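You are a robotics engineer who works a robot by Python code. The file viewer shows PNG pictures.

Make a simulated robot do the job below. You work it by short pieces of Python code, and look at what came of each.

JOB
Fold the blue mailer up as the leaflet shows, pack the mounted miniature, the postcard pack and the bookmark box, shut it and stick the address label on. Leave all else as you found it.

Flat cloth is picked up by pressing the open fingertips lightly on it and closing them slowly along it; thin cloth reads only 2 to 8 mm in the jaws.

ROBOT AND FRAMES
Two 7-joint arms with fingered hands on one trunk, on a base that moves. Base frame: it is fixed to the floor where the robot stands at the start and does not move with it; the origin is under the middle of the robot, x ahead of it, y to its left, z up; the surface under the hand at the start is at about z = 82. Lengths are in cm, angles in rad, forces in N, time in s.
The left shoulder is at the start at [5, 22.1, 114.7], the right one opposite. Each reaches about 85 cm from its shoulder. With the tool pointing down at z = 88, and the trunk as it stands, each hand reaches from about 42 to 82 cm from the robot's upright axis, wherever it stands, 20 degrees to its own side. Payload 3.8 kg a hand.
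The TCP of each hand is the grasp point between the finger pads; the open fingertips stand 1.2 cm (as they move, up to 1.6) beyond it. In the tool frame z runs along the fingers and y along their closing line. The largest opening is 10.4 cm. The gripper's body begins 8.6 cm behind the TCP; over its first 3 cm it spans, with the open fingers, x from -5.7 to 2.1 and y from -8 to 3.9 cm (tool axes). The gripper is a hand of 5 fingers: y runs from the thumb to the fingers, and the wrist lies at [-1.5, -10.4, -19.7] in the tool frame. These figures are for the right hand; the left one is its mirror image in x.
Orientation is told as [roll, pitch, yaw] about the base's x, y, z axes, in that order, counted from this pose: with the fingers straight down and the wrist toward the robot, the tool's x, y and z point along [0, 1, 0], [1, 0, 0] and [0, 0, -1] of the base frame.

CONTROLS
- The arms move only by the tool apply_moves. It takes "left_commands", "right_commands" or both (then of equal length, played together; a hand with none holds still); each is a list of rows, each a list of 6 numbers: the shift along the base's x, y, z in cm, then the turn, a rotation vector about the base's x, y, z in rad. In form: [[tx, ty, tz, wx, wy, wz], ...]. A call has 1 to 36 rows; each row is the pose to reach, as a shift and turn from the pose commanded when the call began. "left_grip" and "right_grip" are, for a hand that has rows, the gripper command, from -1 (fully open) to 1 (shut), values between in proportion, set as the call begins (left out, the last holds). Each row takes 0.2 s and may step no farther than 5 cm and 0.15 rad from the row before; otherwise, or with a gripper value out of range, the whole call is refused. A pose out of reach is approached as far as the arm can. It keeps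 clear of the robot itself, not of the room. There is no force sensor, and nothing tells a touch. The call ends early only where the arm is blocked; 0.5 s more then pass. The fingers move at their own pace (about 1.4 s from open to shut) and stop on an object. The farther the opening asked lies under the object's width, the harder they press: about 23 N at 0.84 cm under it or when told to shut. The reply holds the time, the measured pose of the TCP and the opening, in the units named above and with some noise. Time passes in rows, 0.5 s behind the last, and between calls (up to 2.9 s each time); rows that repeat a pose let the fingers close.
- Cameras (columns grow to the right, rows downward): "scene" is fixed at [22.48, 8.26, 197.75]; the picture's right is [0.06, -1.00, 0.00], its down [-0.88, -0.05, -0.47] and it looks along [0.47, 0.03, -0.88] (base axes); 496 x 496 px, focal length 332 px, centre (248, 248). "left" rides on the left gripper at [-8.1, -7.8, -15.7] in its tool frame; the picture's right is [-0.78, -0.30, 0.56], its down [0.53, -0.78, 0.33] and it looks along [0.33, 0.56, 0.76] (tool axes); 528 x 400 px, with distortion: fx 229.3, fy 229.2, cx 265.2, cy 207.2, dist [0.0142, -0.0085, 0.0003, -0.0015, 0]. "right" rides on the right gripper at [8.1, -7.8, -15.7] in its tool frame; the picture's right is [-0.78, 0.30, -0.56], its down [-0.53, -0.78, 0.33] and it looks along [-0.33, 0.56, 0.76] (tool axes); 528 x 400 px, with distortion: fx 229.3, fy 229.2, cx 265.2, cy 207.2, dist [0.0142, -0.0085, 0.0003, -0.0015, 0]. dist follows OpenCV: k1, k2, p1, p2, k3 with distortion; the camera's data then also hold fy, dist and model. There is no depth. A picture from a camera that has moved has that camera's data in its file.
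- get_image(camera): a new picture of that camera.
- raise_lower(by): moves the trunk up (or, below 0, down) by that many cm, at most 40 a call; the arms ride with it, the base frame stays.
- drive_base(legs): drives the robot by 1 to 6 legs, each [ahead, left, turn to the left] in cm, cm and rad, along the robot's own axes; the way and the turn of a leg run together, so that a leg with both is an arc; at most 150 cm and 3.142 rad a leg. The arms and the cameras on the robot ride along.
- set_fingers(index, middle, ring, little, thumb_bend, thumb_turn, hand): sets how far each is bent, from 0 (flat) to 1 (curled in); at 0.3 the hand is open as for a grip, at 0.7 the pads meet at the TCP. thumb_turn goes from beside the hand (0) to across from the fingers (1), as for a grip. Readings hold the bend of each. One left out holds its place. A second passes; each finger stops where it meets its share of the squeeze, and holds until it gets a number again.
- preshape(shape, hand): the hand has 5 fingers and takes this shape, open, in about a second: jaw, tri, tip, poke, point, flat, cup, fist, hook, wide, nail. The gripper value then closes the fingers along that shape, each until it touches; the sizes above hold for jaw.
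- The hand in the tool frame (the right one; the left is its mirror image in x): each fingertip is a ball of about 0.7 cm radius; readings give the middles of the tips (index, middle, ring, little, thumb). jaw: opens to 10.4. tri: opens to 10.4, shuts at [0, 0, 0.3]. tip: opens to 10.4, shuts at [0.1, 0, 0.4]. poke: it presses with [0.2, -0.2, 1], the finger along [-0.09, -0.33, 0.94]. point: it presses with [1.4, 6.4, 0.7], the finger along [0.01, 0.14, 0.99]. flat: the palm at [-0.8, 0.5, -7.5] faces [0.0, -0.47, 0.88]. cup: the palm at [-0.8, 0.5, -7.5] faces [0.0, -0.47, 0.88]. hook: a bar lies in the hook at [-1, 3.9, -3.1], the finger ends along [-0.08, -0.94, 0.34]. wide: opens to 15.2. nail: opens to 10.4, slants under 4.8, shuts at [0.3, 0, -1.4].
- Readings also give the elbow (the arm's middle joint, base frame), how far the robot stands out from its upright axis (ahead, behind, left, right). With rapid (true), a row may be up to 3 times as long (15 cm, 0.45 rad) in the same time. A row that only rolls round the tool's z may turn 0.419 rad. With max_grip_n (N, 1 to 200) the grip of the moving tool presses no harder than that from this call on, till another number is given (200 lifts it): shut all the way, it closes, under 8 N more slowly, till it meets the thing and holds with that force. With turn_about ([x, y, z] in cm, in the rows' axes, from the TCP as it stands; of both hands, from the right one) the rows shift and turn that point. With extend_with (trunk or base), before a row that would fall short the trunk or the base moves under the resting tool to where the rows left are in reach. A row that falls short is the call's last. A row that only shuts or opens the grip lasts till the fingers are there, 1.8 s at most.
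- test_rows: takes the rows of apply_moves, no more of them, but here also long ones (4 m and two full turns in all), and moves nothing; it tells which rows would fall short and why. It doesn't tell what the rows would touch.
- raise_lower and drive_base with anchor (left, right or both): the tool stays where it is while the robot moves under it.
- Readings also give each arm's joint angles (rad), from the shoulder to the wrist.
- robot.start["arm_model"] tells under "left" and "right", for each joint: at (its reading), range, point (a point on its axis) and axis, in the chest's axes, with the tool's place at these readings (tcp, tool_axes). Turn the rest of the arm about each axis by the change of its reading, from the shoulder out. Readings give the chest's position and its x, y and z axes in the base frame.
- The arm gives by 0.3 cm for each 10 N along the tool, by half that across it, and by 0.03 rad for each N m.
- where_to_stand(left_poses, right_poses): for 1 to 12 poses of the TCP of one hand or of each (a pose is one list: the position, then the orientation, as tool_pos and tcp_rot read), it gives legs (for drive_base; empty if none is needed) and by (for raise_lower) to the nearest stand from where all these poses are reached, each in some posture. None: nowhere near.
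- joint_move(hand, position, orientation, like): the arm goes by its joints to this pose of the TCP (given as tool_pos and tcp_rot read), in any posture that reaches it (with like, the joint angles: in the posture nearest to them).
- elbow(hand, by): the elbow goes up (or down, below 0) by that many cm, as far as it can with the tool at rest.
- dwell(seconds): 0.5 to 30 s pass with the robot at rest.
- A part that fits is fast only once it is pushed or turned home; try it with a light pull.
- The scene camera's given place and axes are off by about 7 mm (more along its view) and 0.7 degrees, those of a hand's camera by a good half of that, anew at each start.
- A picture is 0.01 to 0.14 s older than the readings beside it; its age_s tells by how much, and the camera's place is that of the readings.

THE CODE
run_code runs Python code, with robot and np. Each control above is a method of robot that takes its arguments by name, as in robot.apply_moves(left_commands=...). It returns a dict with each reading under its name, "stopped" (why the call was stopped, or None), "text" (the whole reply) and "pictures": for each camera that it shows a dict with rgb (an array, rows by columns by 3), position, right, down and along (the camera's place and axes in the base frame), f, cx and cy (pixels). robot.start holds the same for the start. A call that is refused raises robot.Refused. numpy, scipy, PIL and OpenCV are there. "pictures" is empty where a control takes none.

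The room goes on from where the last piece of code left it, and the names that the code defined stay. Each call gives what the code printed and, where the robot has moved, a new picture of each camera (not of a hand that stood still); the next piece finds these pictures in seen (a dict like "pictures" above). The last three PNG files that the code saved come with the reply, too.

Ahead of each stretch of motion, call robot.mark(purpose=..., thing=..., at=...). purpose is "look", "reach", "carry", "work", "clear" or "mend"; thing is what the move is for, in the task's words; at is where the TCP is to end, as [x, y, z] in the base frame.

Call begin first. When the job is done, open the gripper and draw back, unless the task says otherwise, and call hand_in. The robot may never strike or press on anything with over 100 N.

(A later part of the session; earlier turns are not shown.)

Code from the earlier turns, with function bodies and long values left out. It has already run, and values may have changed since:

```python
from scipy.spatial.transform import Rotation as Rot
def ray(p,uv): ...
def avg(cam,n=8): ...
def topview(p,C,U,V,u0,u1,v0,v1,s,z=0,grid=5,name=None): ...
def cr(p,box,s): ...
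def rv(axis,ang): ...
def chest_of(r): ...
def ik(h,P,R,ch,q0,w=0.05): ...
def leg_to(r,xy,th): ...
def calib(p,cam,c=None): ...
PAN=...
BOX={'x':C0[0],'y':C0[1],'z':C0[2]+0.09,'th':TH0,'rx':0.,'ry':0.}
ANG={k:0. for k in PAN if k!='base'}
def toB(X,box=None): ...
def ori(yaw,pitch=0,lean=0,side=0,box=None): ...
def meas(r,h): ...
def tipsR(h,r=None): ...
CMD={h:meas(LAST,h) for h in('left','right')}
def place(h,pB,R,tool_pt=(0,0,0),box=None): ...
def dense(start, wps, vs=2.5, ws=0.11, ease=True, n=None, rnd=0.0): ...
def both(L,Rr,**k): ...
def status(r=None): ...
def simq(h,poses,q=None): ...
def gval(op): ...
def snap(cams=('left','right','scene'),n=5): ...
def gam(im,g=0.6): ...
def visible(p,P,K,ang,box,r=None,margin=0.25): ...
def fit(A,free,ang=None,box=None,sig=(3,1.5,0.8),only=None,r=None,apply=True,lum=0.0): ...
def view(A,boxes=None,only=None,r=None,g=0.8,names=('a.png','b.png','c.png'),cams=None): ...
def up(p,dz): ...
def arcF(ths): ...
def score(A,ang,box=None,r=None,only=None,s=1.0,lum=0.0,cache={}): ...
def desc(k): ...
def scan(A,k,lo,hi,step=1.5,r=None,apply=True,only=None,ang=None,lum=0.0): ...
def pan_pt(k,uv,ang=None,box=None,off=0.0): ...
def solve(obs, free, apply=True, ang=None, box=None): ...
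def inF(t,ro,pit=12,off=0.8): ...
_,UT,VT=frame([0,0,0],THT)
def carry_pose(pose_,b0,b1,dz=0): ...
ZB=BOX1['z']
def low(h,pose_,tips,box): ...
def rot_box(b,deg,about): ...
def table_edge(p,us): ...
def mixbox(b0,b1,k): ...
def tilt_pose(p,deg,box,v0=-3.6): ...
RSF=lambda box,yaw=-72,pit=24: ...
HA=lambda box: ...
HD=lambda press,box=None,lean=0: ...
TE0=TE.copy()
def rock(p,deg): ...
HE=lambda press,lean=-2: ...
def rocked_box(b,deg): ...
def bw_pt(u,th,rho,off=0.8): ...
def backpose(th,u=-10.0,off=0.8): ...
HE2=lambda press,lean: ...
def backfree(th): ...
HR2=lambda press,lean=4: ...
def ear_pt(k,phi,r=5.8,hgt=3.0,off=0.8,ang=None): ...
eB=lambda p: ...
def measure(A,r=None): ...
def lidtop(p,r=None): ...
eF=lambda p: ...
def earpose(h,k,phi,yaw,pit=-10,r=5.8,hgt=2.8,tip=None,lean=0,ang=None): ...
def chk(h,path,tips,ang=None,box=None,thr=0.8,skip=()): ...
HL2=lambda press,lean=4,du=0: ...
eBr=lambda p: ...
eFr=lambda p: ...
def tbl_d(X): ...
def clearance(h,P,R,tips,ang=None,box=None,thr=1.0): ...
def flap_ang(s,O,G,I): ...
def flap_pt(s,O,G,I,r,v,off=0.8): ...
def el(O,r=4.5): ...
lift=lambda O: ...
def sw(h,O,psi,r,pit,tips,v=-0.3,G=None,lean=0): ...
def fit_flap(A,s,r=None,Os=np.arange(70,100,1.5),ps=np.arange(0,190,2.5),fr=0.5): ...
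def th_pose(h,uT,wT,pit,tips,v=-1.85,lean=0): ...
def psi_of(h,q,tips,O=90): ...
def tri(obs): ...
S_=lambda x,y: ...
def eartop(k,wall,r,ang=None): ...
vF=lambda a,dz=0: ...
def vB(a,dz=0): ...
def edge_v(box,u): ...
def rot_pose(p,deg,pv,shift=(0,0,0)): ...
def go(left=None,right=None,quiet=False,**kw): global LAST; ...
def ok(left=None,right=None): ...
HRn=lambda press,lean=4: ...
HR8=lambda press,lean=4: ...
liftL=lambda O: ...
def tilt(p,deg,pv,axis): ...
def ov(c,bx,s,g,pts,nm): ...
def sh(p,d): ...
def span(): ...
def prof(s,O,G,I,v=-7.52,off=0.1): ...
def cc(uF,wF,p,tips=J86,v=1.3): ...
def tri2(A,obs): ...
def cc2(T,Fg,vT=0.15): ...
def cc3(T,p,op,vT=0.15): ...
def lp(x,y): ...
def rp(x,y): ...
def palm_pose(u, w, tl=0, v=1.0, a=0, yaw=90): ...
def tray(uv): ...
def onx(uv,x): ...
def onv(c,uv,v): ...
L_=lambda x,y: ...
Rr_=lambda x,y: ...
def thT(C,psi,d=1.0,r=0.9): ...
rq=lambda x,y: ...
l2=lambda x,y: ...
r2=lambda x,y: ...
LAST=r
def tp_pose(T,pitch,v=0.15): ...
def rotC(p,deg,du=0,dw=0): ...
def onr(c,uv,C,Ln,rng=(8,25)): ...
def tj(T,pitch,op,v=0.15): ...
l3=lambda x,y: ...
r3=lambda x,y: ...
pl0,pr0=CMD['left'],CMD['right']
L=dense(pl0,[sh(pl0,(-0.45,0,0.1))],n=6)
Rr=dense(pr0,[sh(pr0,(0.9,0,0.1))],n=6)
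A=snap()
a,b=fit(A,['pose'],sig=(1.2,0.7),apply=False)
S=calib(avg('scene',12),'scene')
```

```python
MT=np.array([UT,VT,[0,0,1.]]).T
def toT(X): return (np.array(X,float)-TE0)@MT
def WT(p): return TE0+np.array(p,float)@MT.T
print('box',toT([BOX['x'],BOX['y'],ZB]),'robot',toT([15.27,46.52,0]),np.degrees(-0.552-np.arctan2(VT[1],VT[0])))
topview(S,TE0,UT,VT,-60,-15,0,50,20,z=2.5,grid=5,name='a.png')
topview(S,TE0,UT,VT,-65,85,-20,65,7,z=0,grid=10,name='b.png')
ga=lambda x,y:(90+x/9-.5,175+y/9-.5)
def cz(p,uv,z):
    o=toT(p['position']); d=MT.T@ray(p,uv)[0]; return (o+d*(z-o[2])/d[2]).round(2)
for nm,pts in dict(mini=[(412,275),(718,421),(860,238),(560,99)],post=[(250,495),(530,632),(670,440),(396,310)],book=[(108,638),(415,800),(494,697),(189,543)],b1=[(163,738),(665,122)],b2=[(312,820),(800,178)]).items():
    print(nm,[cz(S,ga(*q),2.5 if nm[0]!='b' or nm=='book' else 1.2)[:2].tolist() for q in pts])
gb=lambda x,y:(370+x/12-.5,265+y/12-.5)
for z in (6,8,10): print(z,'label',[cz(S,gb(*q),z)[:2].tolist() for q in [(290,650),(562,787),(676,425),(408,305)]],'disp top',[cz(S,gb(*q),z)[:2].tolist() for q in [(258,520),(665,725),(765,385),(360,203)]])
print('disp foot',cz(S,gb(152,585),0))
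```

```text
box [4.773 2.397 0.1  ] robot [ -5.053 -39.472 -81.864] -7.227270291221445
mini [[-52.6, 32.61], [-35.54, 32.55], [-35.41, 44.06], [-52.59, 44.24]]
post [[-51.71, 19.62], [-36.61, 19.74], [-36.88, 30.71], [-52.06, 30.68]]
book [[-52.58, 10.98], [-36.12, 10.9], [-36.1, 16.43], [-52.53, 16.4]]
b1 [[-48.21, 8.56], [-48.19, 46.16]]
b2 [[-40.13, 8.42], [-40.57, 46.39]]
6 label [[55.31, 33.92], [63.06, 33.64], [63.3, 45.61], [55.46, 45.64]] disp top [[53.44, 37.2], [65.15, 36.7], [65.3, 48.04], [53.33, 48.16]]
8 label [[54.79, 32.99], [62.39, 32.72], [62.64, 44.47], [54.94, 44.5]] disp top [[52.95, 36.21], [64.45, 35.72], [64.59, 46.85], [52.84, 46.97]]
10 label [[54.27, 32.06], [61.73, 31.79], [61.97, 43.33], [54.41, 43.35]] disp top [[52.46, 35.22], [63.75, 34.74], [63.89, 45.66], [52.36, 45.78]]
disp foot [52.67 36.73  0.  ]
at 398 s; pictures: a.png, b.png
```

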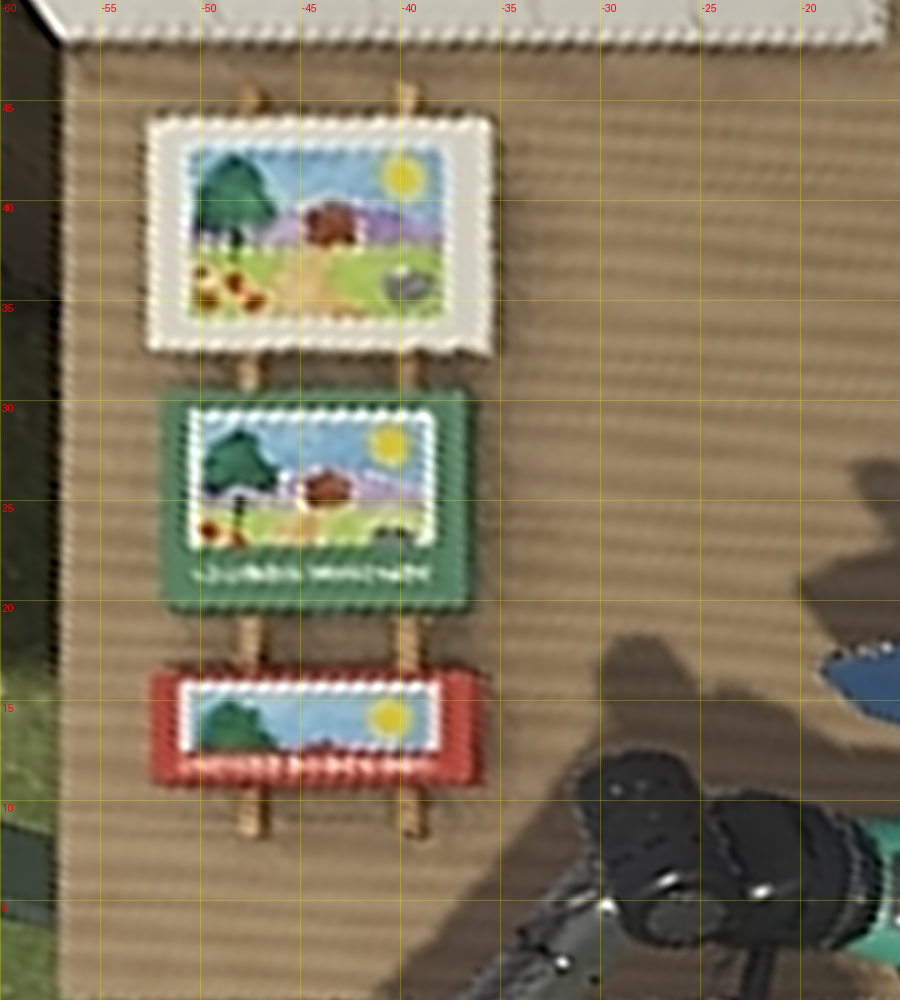

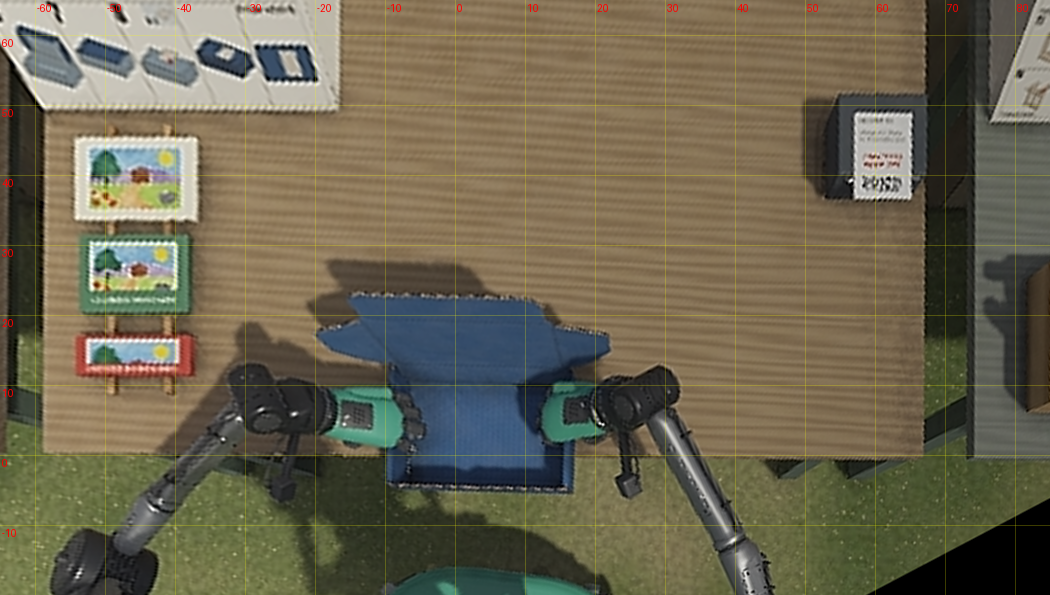

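```python
print({k:PAN[k] for k in ('Wr','L','T','B','F')})
for nm,obs in dict(link={'left':(441,137),'right':(152,100)},).items():
    X,e=tri2(A,obs); print(nm,toT(X).round(1),X.round(1),e)
gam(cr(A['left'],(330,0,528,400),2.5),0.7).save('a.png'); gam(cr(A['right'],(0,0,240,400),2.5),0.7).save('b.png')
THT=np.arctan2(VT[1],VT[0]); print(np.degrees(THT))
TBL=dict(x=TE0[0],y=TE0[1],z=TE0[2],th=THT,rx=0,ry=0)
def rpy(R):
    R0=np.array([[0,1,0],[1,0,0],[0,0,-1.]]).T
    return Rot.from_matrix(R@R0.T).as_euler('xyz').tolist()
print(rpy(meas(LAST,'left')[1]),LAST['left_tcp_rot'])
for yaw in (0,):
    poses=[list(WT(p))+rpy(ori(yaw,0,0,box=TBL)) for p in [(-43,38.3,2),(-43,38.3,15),(-43,13.7,2),(-6,12.5,1.5),(-6,12.5,15)]]
    w=robot.where_to_stand(left_poses=poses); print(w['text'])
```

```text
{'Wr': ('L', (11, 0), (0, -1), [(11.0, 15.4), (12.3, 15.7), (13.8, 16.7), (15.2, 18.1), (16.5, 19.9), (17.55, 21.9), (17.55, 27.55), (11.0, 29.9)]), 'L': ('B', (0, 15.2), (1, 0), [(-11, 15.2), (11, 15.2), (11, 30.4), (-11, 30.4)]), 'T': ('L', (0, 30.4), (1, 0), [(-10.52, 30.4), (10.52, 30.4), (10.52, 35.7), (10.0, 36.9), (8.8, 37.42), (-8.8, 37.42), (-10.0, 36.9), (-10.52, 35.7)]), 'B': ('base', (0, 7.75), (1, 0), [(-11.72, 7.75), (11.72, 7.75), (11.72, 15.2), (-11.72, 15.2)]), 'F': ('base', (0, -7.75), (-1, 0), [(-11.72, -7.75), (11.72, -7.75), (11.72, -15.3), (-11.72, -15.3)])}
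link [ -2.1 -17.8 -14.3] [33.7 34.8 67.5] [1.46, 1.46]
-24.4
[0.008000000000000007, 0.07700000000000018, -2.01] [0.008, 0.077, -2.01]
legs: [[15.0, 7.5, 0.0]]
by: 0.0
at 398 s; pictures: scene, a.png, b.png
```

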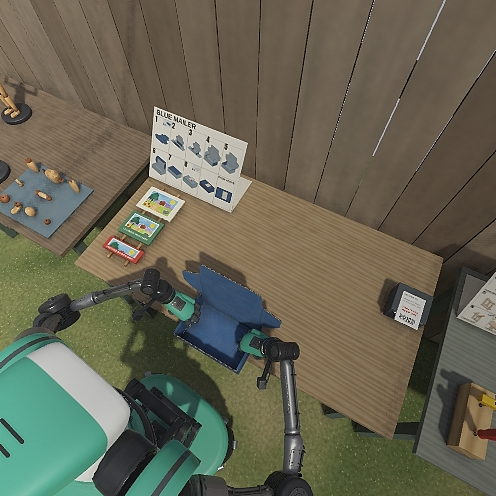

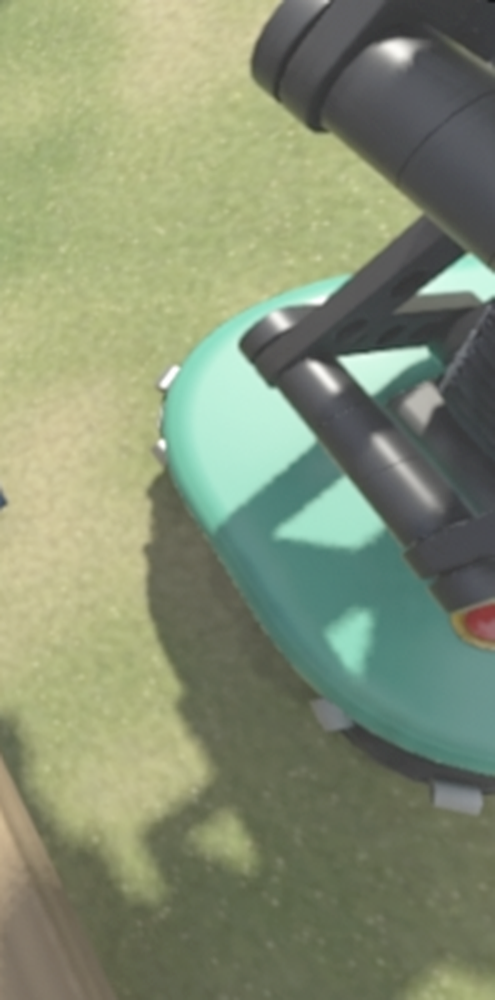

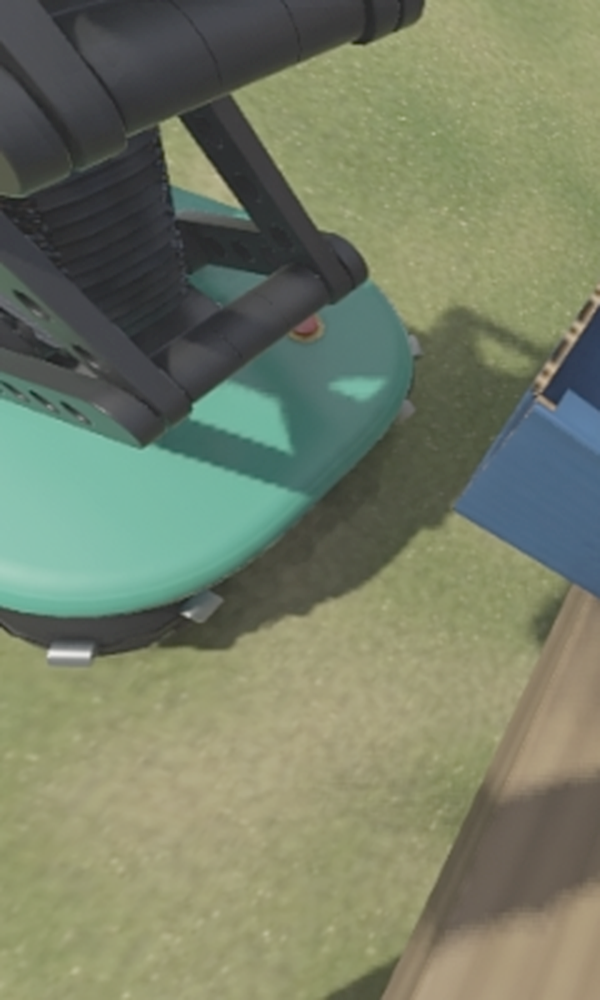

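```python
pl0,pr0=CMD['left'],CMD['right']
l1=sh(pl0,(0.65,0,0.55)); r1=sh(pr0,(-0.8,0,0.0))
C0=np.array([BOX['x'],BOX['y'],ZB]); C1=WT([-8,15,0.1]); dth=np.degrees(THT-BOX['th'])
l2_=rot_pose(l1,dth,C0,C1-C0); r2_=rot_pose(r1,dth,C0,C1-C0)
La=dense(pl0,[l1],n=3,ease=False)+dense(l1,[l2_],n=12); Ra=dense(pr0,[r1],n=3,ease=False)+dense(r1,[r2_],n=12)
print(ok(La,Ra),simq('left',La),simq('right',Ra))
```

```text
True (array([ 0.76,  0.75, -0.49,  1.58,  1.38, -1.55, -0.99]), np.float64(0.0)) (array([ 1.18,  0.32, -0.96,  1.17,  1.44, -1.42, -1.05]), np.float64(0.0))
at 398 s; pictures: scene
```

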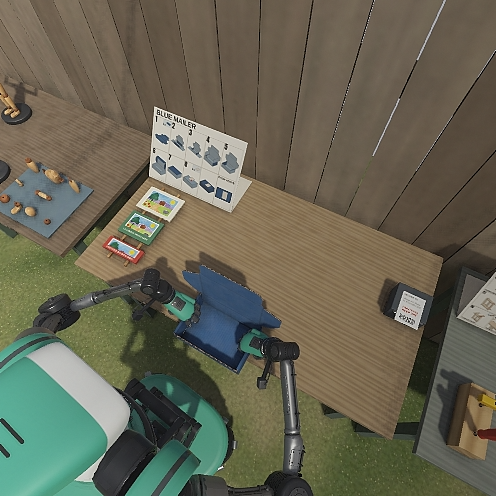

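```python
robot.mark(purpose='carry',thing='blue mailer',at=r2_[0].round(1).tolist())
r=go(La,Ra); span()
BOX.update(x=C1[0],y=C1[1],th=THT)
pl0,pr0=CMD['left'],CMD['right']
Lb,Rb=both([sh(pl0,(1.3,0,0.6))+(0.6,),sh(pl0,(1.4,0,8.5))],[sh(pr0,(-1.2,0,0.3))+(0.6,),sh(pr0,(-1.3,0,8.5))],vs=2.0)
robot.mark(purpose='clear',thing='blue mailer',at=Rb[-1][0].round(1).tolist())
r=go(Lb,Rb,right_grip=gval(3.4))
A=snap()
a,b=fit(A,['pose'],sig=(2,1.2,0.7),apply=True); print(toT([b['x'],b['y'],ZB]),np.degrees(b['th']-THT))
view(A,g=0.6)
```

```text
left tcpB [-26.42  10.37   2.4 ] err [ 0.25 -0.05  0.26] [-0.002 -0.006 -0.006] w 4.43 fingers q [0.764, 0.75, -0.49, 1.587, 1.382, -1.548, -0.995] elb [-48. -18.  16.]
   tipsB [[-23.88, 9.51, 1.35], [-23.97, 11.62, 1.23], [-24.07, 13.47, 1.71], [-23.93, 14.75, 3.34], [-29.68, 10.68, 2.38]]
   tips [[-0.98, 2.58, 0.8], [1.13, 2.61, 0.91], [2.98, 2.56, 0.43], [4.25, 2.6, -1.22], [0.47, -3.22, 0.34]] [0.5, 0.53, 0.54, 0.58, 0.54, 1.0]
right tcpB [-0.88 12.65  2.2 ] err [-0.1  -0.12  0.07] [ 0.001  0.001 -0.004] w 2.55 jaw q [1.173, 0.33, -0.963, 1.185, 1.44, -1.419, -1.047] elb [ 23. -14.  20.]
   tipsB [[-2.85, 12.03, 1.7], [-2.96, 13.66, 1.67], [-3.07, 15.33, 2.09], [-3.17, 16.78, 3.22], [1.3, 12.71, 2.0]]
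   tips [[0.57, 2.02, 0.36], [-1.07, 2.08, 0.38], [-2.74, 2.11, -0.04], [-4.19, 2.09, -1.17], [0.01, -2.16, 0.35]] [0.6, 0.59, 0.6, 0.6, 0.6, 1.0]
t 401.1 stopped None chest [16.24, 45.81, 115.17]
span -23.97 -2.96 21.01
left tcpB [-12.    -1.45  10.54] err [ 0.14 -0.11 -0.1 ] [-0.002 -0.002 -0.005] w 3.96 fingers q [0.916, 0.731, -0.473, 1.641, 1.424, -1.693, -0.853] elb [-34. -27.  18.]
   tipsB [[-9.5, -2.39, 9.48], [-9.63, -0.27, 9.4], [-9.77, 1.71, 9.78], [-9.37, 2.85, 11.47], [-14.71, -1.22, 10.58]]
   tips [[-0.98, 2.58, 0.8], [1.14, 2.5, 0.88], [3.12, 2.35, 0.51], [4.25, 2.6, -1.22], [0.28, -2.7, 0.23]] [0.5, 0.53, 0.55, 0.58, 0.54, 1.0]
right tcpB [11.2   0.24 10.55] err [ 0.1   0.04 -0.08] [ 0.003  0.001 -0.005] w 3.3 jaw q [1.286, 0.309, -0.913, 1.236, 1.466, -1.539, -0.927] elb [ 35. -26.  23.]
   tipsB [[8.84, -0.35, 9.96], [8.89, 1.33, 9.91], [8.78, 3.06, 10.37], [8.51, 4.47, 11.54], [13.73, 0.21, 10.5]]
   tips [[0.59, 2.4, 0.42], [-1.09, 2.36, 0.48], [-2.82, 2.44, 0.02], [-4.23, 2.63, -1.17], [0.02, -2.52, 0.22]] [0.57, 0.57, 0.57, 0.57, 0.57, 1.0]
t 403.1 stopped None chest [16.27, 45.86, 115.19]
fit {'x': 65.86, 'y': 26.95, 'th': -0.412} th deg -23.63 score 21.95
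[-8.131 14.68   0.1  ] 0.772261988273931
at 403 s; pictures: scene, right, left, a.png, b.png, c.png
```

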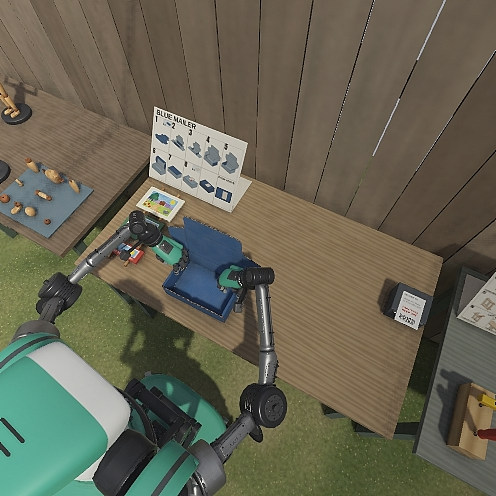

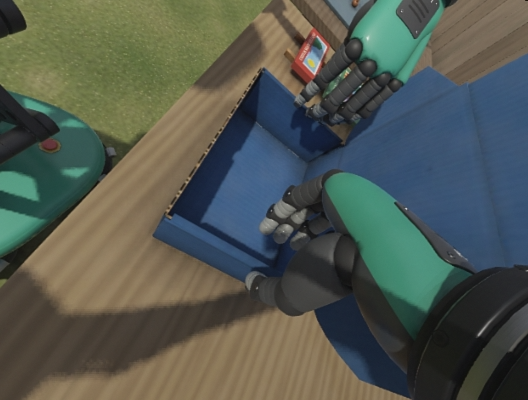

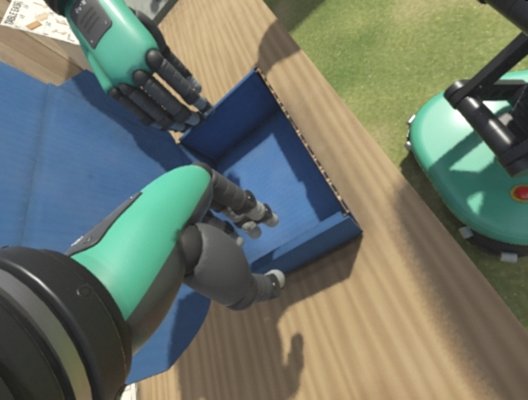

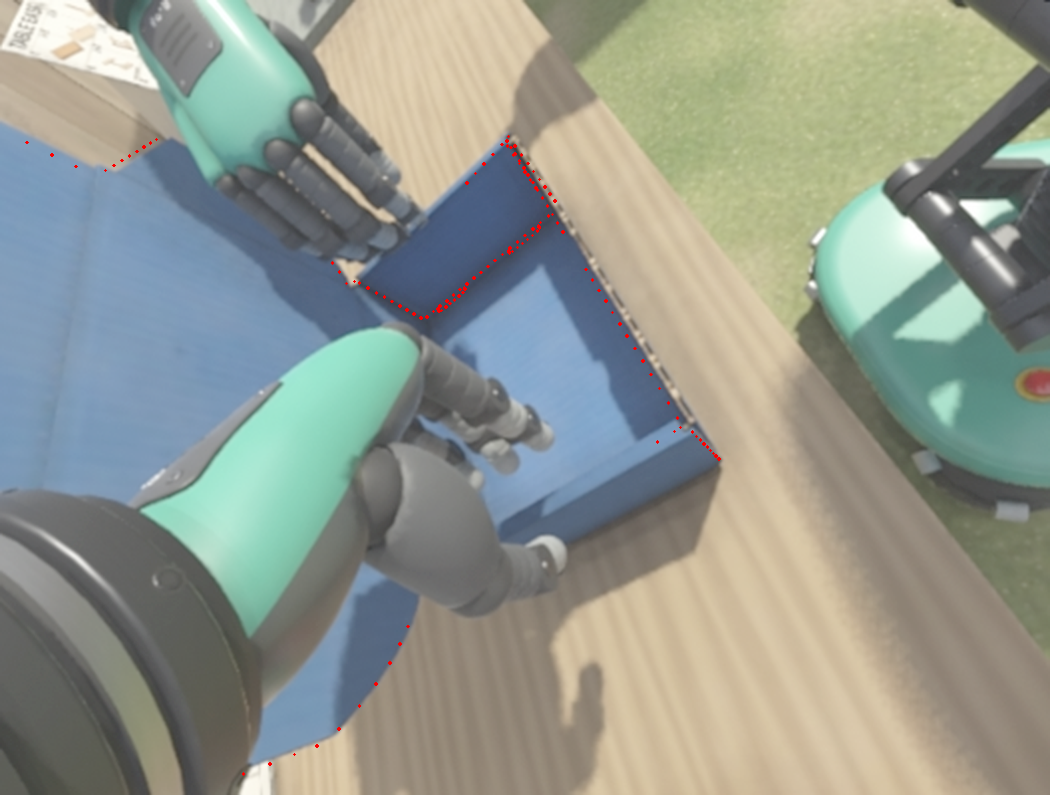

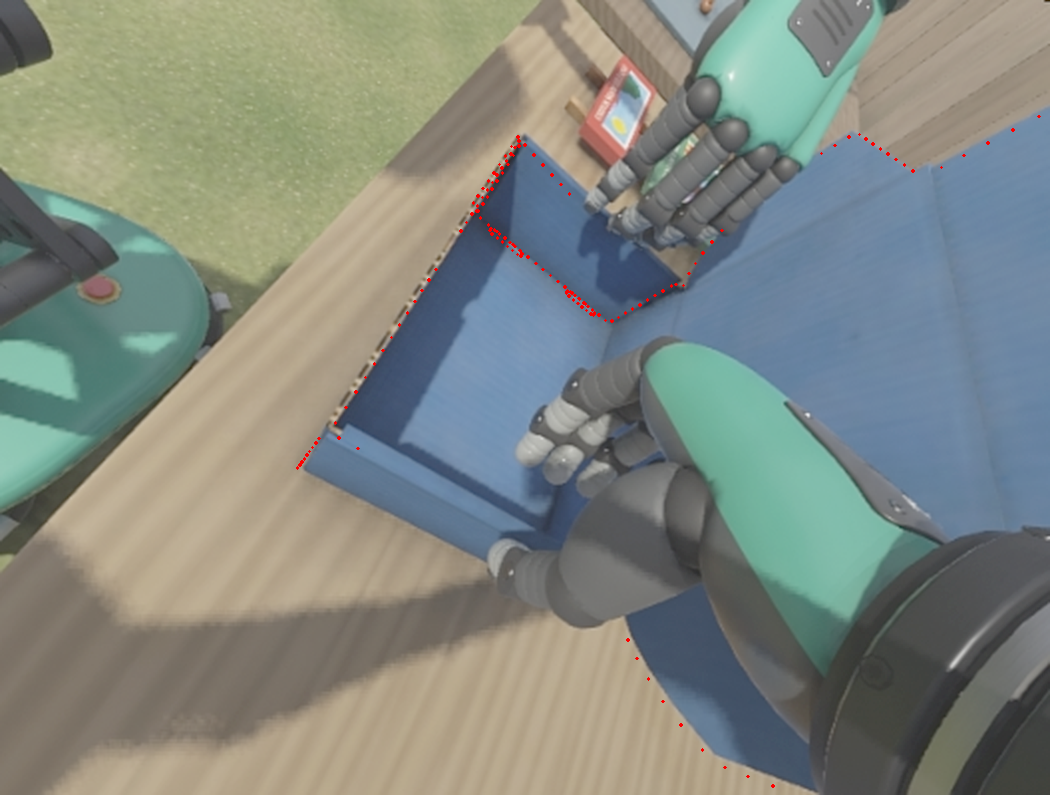

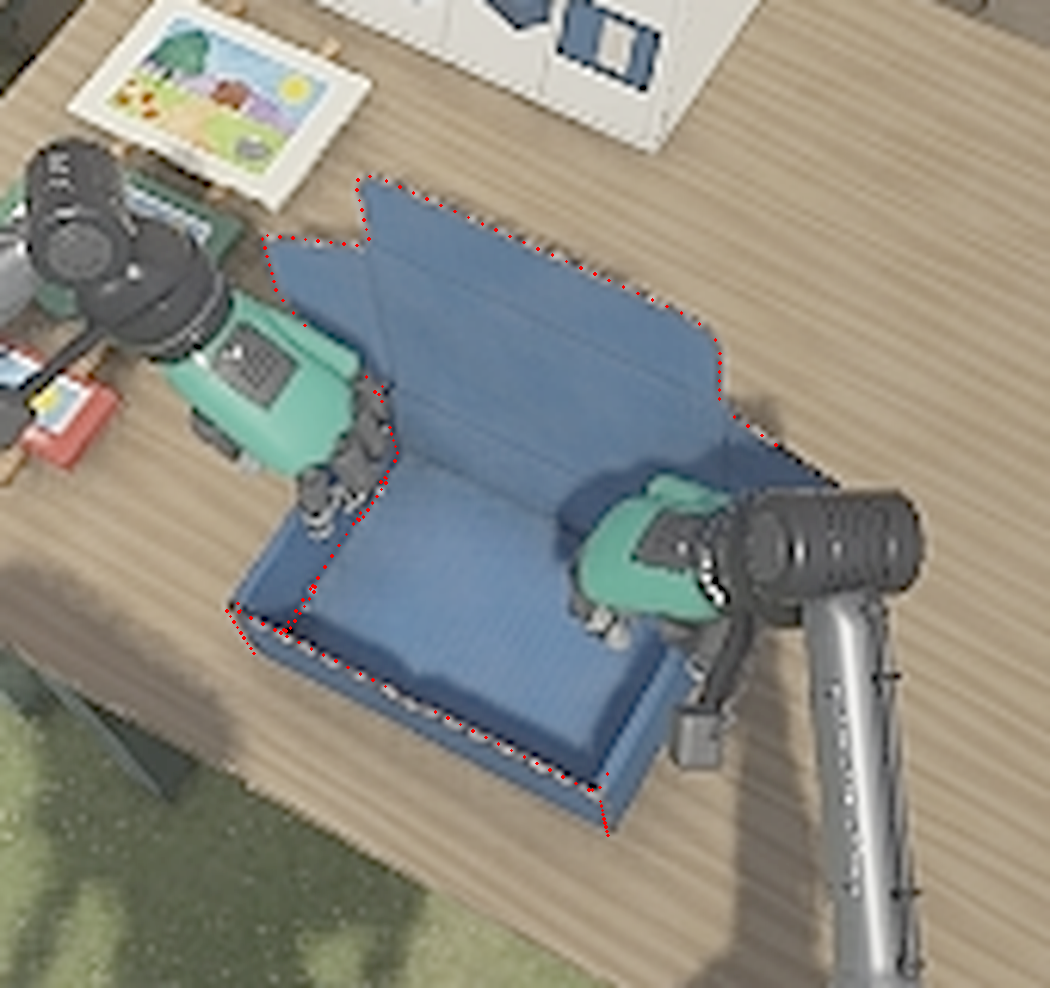

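```python
def placeT(h,p,R,tool_pt=(0,0,0)): return place(h,p,R,tool_pt,box=TBL)
def oriT(*a,**k): return ori(*a,box=TBL,**k)
ch=chest_of(LAST); print(ch)
def chest_shift(d,dth=0):
    x,y,h=LAST['robot x, y, heading']; Q=rv([0,0,1],dth); c=np.array([x,y,0.]); return (c+Q@(ch[0]-c)+MT@np.r_[d,0],Q@ch[1])
q=np.array(LAST['left_joint angles'])
for d in [(-8,7),(-8,10),(-11,9)]:
    cs=chest_shift(d); q=np.array(LAST['left_joint angles']); out=[]
    for p in [(-44,25,18),(-43,38.3,12),(-43,38.3,1.5),(-43,25,2),(-43,13.7,2),(-25,14,12),(-7,15,12),(-7,15,1.2)]:
        P,R=placeT('left',p,oriT(0)); q,e=ik('left',P,R,cs,q); out.append((p,q.round(1).tolist(),round(e,2)))
    print(d); [print('  ',o) for o in out]
```

```text
(array([ 16.27,  45.86, 115.19]), array([[ 0.845,  0.522,  0.12 ],
       [-0.517,  0.853, -0.074],
       [-0.141,  0.   ,  0.99 ]]))
(-8, 7)
   ((-44, 25, 18), [0.7, 0.9, -0.0, 1.9, 0.8, -1.6, 0.4], np.float64(0.0))
   ((-43, 38.3, 12), [1.0, 0.6, -0.3, 1.3, 0.6, -1.4, 0.2], np.float64(0.0))
   ((-43, 38.3, 1.5), [0.9, 0.6, -0.3, 1.2, 0.6, -1.2, 0.2], np.float64(0.0))
   ((-43, 25, 2), [0.4, 1.0, -0.2, 1.9, 0.7, -1.2, 0.5], np.float64(0.0))
   ((-43, 13.7, 2), [-0.3, 0.9, 0.3, 2.3, 0.7, -1.3, 0.5], np.float64(0.0))
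   ((-25, 14, 12), [0.6, 0.7, -0.5, 2.4, 0.5, -1.8, 0.9], np.float64(0.0))
   ((-7, 15, 12), [1.0, 0.3, -1.0, 2.0, 0.3, -1.9, 1.1], np.float64(0.0))
   ((-7, 15, 1.2), [0.9, 0.3, -1.1, 1.9, 0.2, -1.7, 1.2], np.float64(0.0))
(-8, 10)
   ((-44, 25, 18), [0.5, 0.9, 0.1, 2.0, 0.8, -1.7, 0.4], np.float64(0.0))
   ((-43, 38.3, 12), [0.9, 0.7, -0.2, 1.4, 0.6, -1.4, 0.2], np.float64(0.0))
   ((-43, 38.3, 1.5), [0.7, 0.6, -0.2, 1.4, 0.6, -1.2, 0.2], np.float64(0.0))
   ((-43, 25, 2), [0.2, 0.9, -0.0, 2.0, 0.7, -1.2, 0.5], np.float64(0.0))
   ((-43, 13.7, 2), [-0.3, 0.7, 0.4, 2.4, 0.6, -1.3, 0.4], np.float64(0.0))
   ((-25, 14, 12), [0.5, 0.6, -0.4, 2.5, 0.4, -1.9, 0.8], np.float64(0.0))
   ((-7, 15, 12), [1.1, 0.3, -1.0, 2.1, 0.4, -2.0, 1.3], np.float64(0.0))
   ((-7, 15, 1.2), [0.9, 0.4, -1.2, 2.0, 0.2, -1.7, 1.3], np.float64(0.0))
(-11, 9)
   ((-44, 25, 18), [0.6, 0.9, -0.1, 2.0, 0.8, -1.7, 0.5], np.float64(0.0))
   ((-43, 38.3, 12), [1.0, 0.7, -0.4, 1.4, 0.6, -1.4, 0.3], np.float64(0.0))
   ((-43, 38.3, 1.5), [0.8, 0.6, -0.4, 1.3, 0.6, -1.2, 0.3], np.float64(0.0))
   ((-43, 25, 2), [0.3, 0.9, -0.2, 2.0, 0.6, -1.3, 0.6], np.float64(0.0))
   ((-43, 13.7, 2), [-0.3, 0.9, 0.2, 2.4, 0.6, -1.3, 0.7], np.float64(0.0))
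   ((-25, 14, 12), [0.7, 0.7, -0.6, 2.4, 0.4, -1.9, 1.0], np.float64(0.0))
   ((-7, 15, 12), [1.0, 0.2, -1.0, 2.0, 0.3, -2.0, 1.2], np.float64(0.0))
   ((-7, 15, 1.2), [0.9, 0.3, -1.2, 1.9, 0.2, -1.8, 1.3], np.float64(0.0))
at 403 s; pictures: none, as the robot has not moved
```

```python
pts=[(-33,12,16),(-43,25,15),(-43,38.3,9),(-43,38.3,1.5),(-43,38.3,11),(-32,16,12),(-7,14.7,12),(-7,14.7,1.2)]
wp=[placeT('left',pts[0],oriT(-50))]+[placeT('left',p,oriT(0)) for p in pts[1:]]
for k in (3,4,5,8):
    pth=dense(CMD['left'],wp[:k],vs=4,ws=0.14); print(k,len(pth),ok(pth,None),simq('left',pth))
```

```text
3 17 True (array([ 1.54,  0.47, -0.49,  0.19,  0.74, -0.96, -0.3 ]), np.float64(0.07))
TEST left hand would fall short: row 18, 19 (row 18: the arm is stretched; short by 2.3 cm and 0.0 rad; the last pose is in reach with the trunk moved by -15.0 cm; with extend_with the robot looks for a place from which the rows are in reach)
left fingertips at the last pose, as now bent (base frame): [[103.7, 46.9, 82.5], [104.5, 48.9, 82.4], [105.2, 50.8, 82.8], [105.7, 51.7, 84.5], [99.4, 50.3, 83.1]]
4 19 False (array([ 1.41,  0.45, -0.42,  0.19,  0.74, -0.83, -0.33]), np.float64(0.87))
TEST left hand would fall short: row 17, 18 (row 17: the arm is stretched; short by 2.0 cm and 0.0 rad; another posture of the arm reaches the last pose; with extend_with the robot looks for a place from which the rows are in reach)
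left fingertips at the last pose, as now bent (base frame): [[103.7, 46.9, 92.0], [104.5, 48.9, 91.9], [105.2, 50.8, 92.3], [105.7, 51.7, 94.0], [99.4, 50.3, 92.6]]
5 21 False (array([ 1.55,  0.48, -0.46,  0.23,  0.7 , -1.01, -0.29]), np.float64(0.78))
TEST left hand would fall short: row 17, 18 (row 17: the arm is stretched; short by 2.9 cm and 0.0 rad; another posture of the arm reaches the last pose; with extend_with the robot looks for a place from which the rows are in reach)
left fingertips at the last pose, as now bent (base frame): [[67.3, 23.9, 82.2], [68.1, 25.9, 82.1], [68.8, 27.7, 82.5], [69.4, 28.7, 84.2], [63.0, 27.3, 82.8]]
8 36 False (array([ 0.71,  0.41, -0.76,  1.86,  0.19, -1.57,  0.91]), np.float64(0.6))
at 403 s; pictures: scene
```

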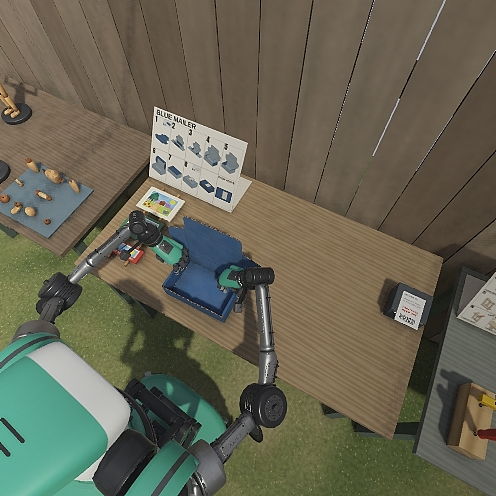

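```python
Lp,Rp=both([placeT('left',(-28,13.5,14),oriT(-60)),placeT('left',(-38.5,21,15),oriT(0))],[placeT('right',(21,9,16),oriT(85,12))],vs=3.5,ws=0.14)
print(len(Lp),chk('left',Lp,tipsR('left'),thr=1.5),chk('right',Rp,tipsR('right'),thr=1.5))
if ok(Lp,Rp):
    robot.mark(purpose='reach',thing='mounted miniature',at=WT([-43,38.3,2]).round(1).tolist())
    r=go(Lp,Rp,quiet=True,left_grip=-1)
    leg=leg_to(r,WT([-10,-34,0]),r['robot x, y, heading'][2]); print(leg)
    r=robot.drive_base(legs=[leg]); print(r['stopped'],toT(list(r['robot x, y, heading'][:2])+[0]),r['robot x, y, heading'])
    r=robot.preshape(shape='wide',hand='left'); LAST=r
    for h in ('left','right'): CMD[h]=meas(r,h)
    status(r); print(toT(CMD['left'][0]),toT(CMD['right'][0]))
    A=snap(); view(A,g=0.8,only=[])
```

```text
13 {} {}
[4.798029156520572, 5.59126012090809, 0.0]
None [ -9.693 -34.012 -81.864] [22.16, 48.49, -0.551]
left tcpB [-35.14  12.16  14.79] err [0. 0. 0.] [0. 0. 0.] w 14.95 wide q [0.7, 1.018, -0.192, 1.751, 0.897, -1.44, 0.365] elb [-47. -26.  21.]
   tipsB [[-34.47, 20.29, 16.13], [-36.19, 20.47, 16.03], [-37.79, 20.3, 16.33], [-39.62, 19.8, 18.34], [-35.28, 3.85, 16.24]]
   tips [[-0.57, 8.14, -1.33], [1.15, 8.3, -1.24], [2.75, 8.11, -1.54], [4.57, 7.59, -3.56], [0.03, -8.31, -1.46]] [0.15, 0.16, 0.15, 0.01, 0.0, 1.0]
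right tcpB [24.26 -0.48 15.95] err [0. 0. 0.] [0. 0. 0.] w 3.3 jaw q [1.056, 0.817, -0.578, 1.494, 1.862, -1.604, -1.07] elb [ 42. -31.  22.]
   tipsB [[21.77, -0.8, 16.04], [21.98, 0.87, 15.97], [22.18, 2.58, 16.45], [22.39, 3.97, 17.65], [26.66, -0.75, 15.2]]
   tips [[0.59, 2.4, 0.42], [-1.09, 2.36, 0.48], [-2.82, 2.44, 0.02], [-4.23, 2.63, -1.17], [0.02, -2.52, 0.22]] [0.57, 0.57, 0.57, 0.57, 0.57, 1.0]
t 409.6 stopped None chest [23.39, 48.03, 115.22]
[-43.428  26.365  14.886] [16.13  14.532 16.046]
at 410 s; pictures: scene, right, left, a.png, b.png, c.png
```

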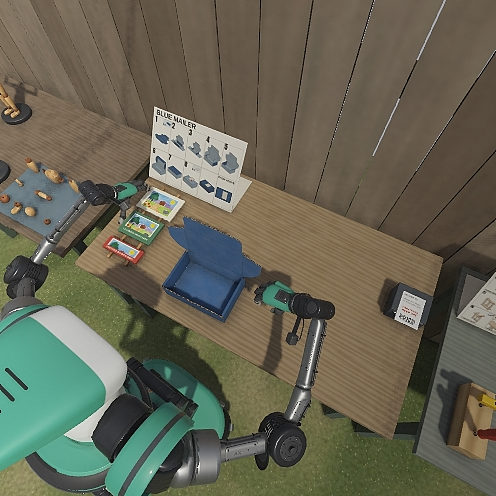

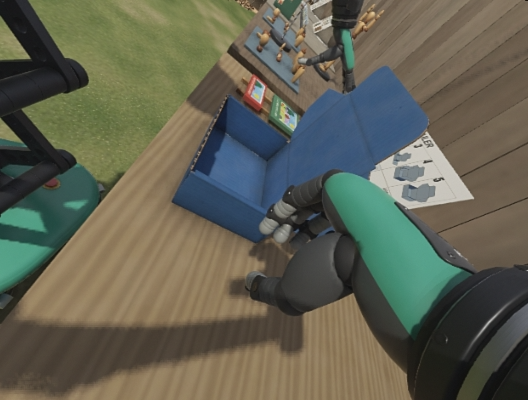

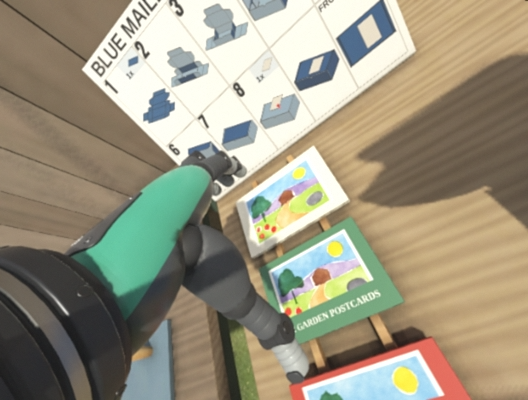

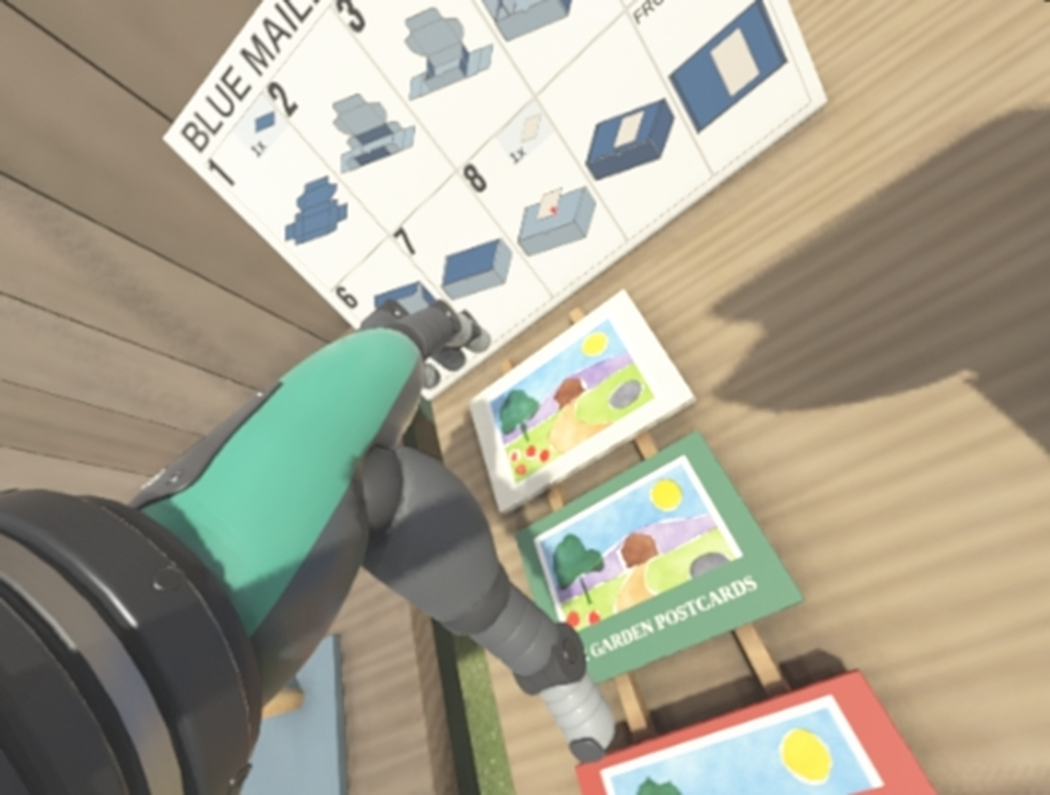

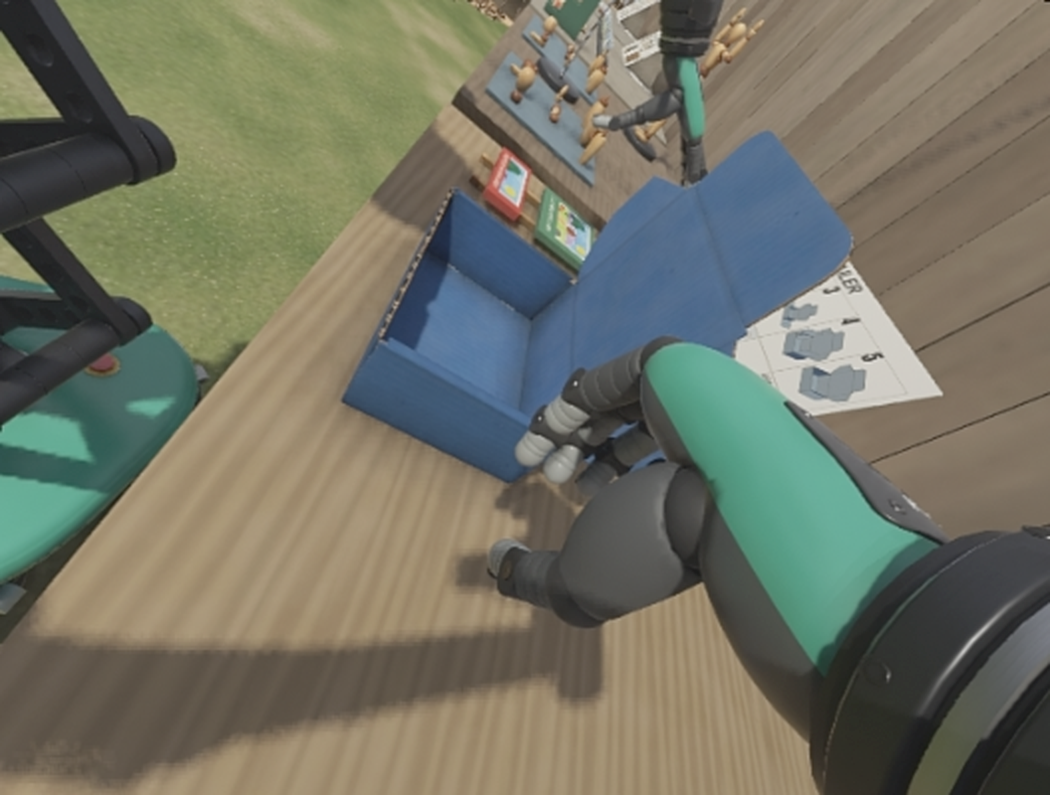

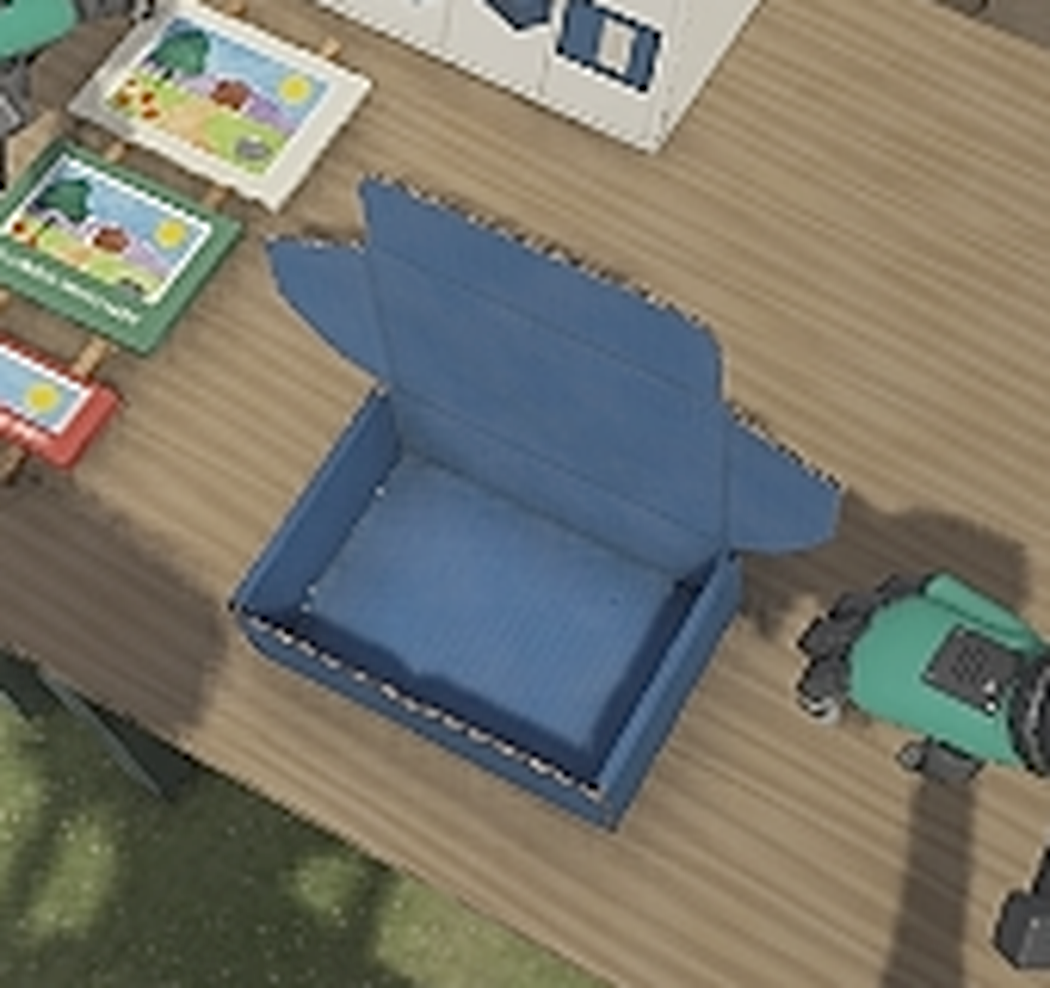

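```python
A=snap(n=8)
gam(cr(A['left'],(225,135,415,325),5.5),1.2).save('a.png'); gam(cr(A['left'],(280,270,480,400),5),1.0).save('b.png'); gam(cr(A['right'],(228,65,308,145),13),0.8).save('c.png')
print(toT(A['left']['position']),toT(A['right']['position']),toT(A['scene']['position']))
```

```text
[-35.398  18.273  30.887] [26.02   5.178 29.902] [ 26.699 -17.164 115.777]
at 410 s; pictures: a.png, b.png, c.png
```

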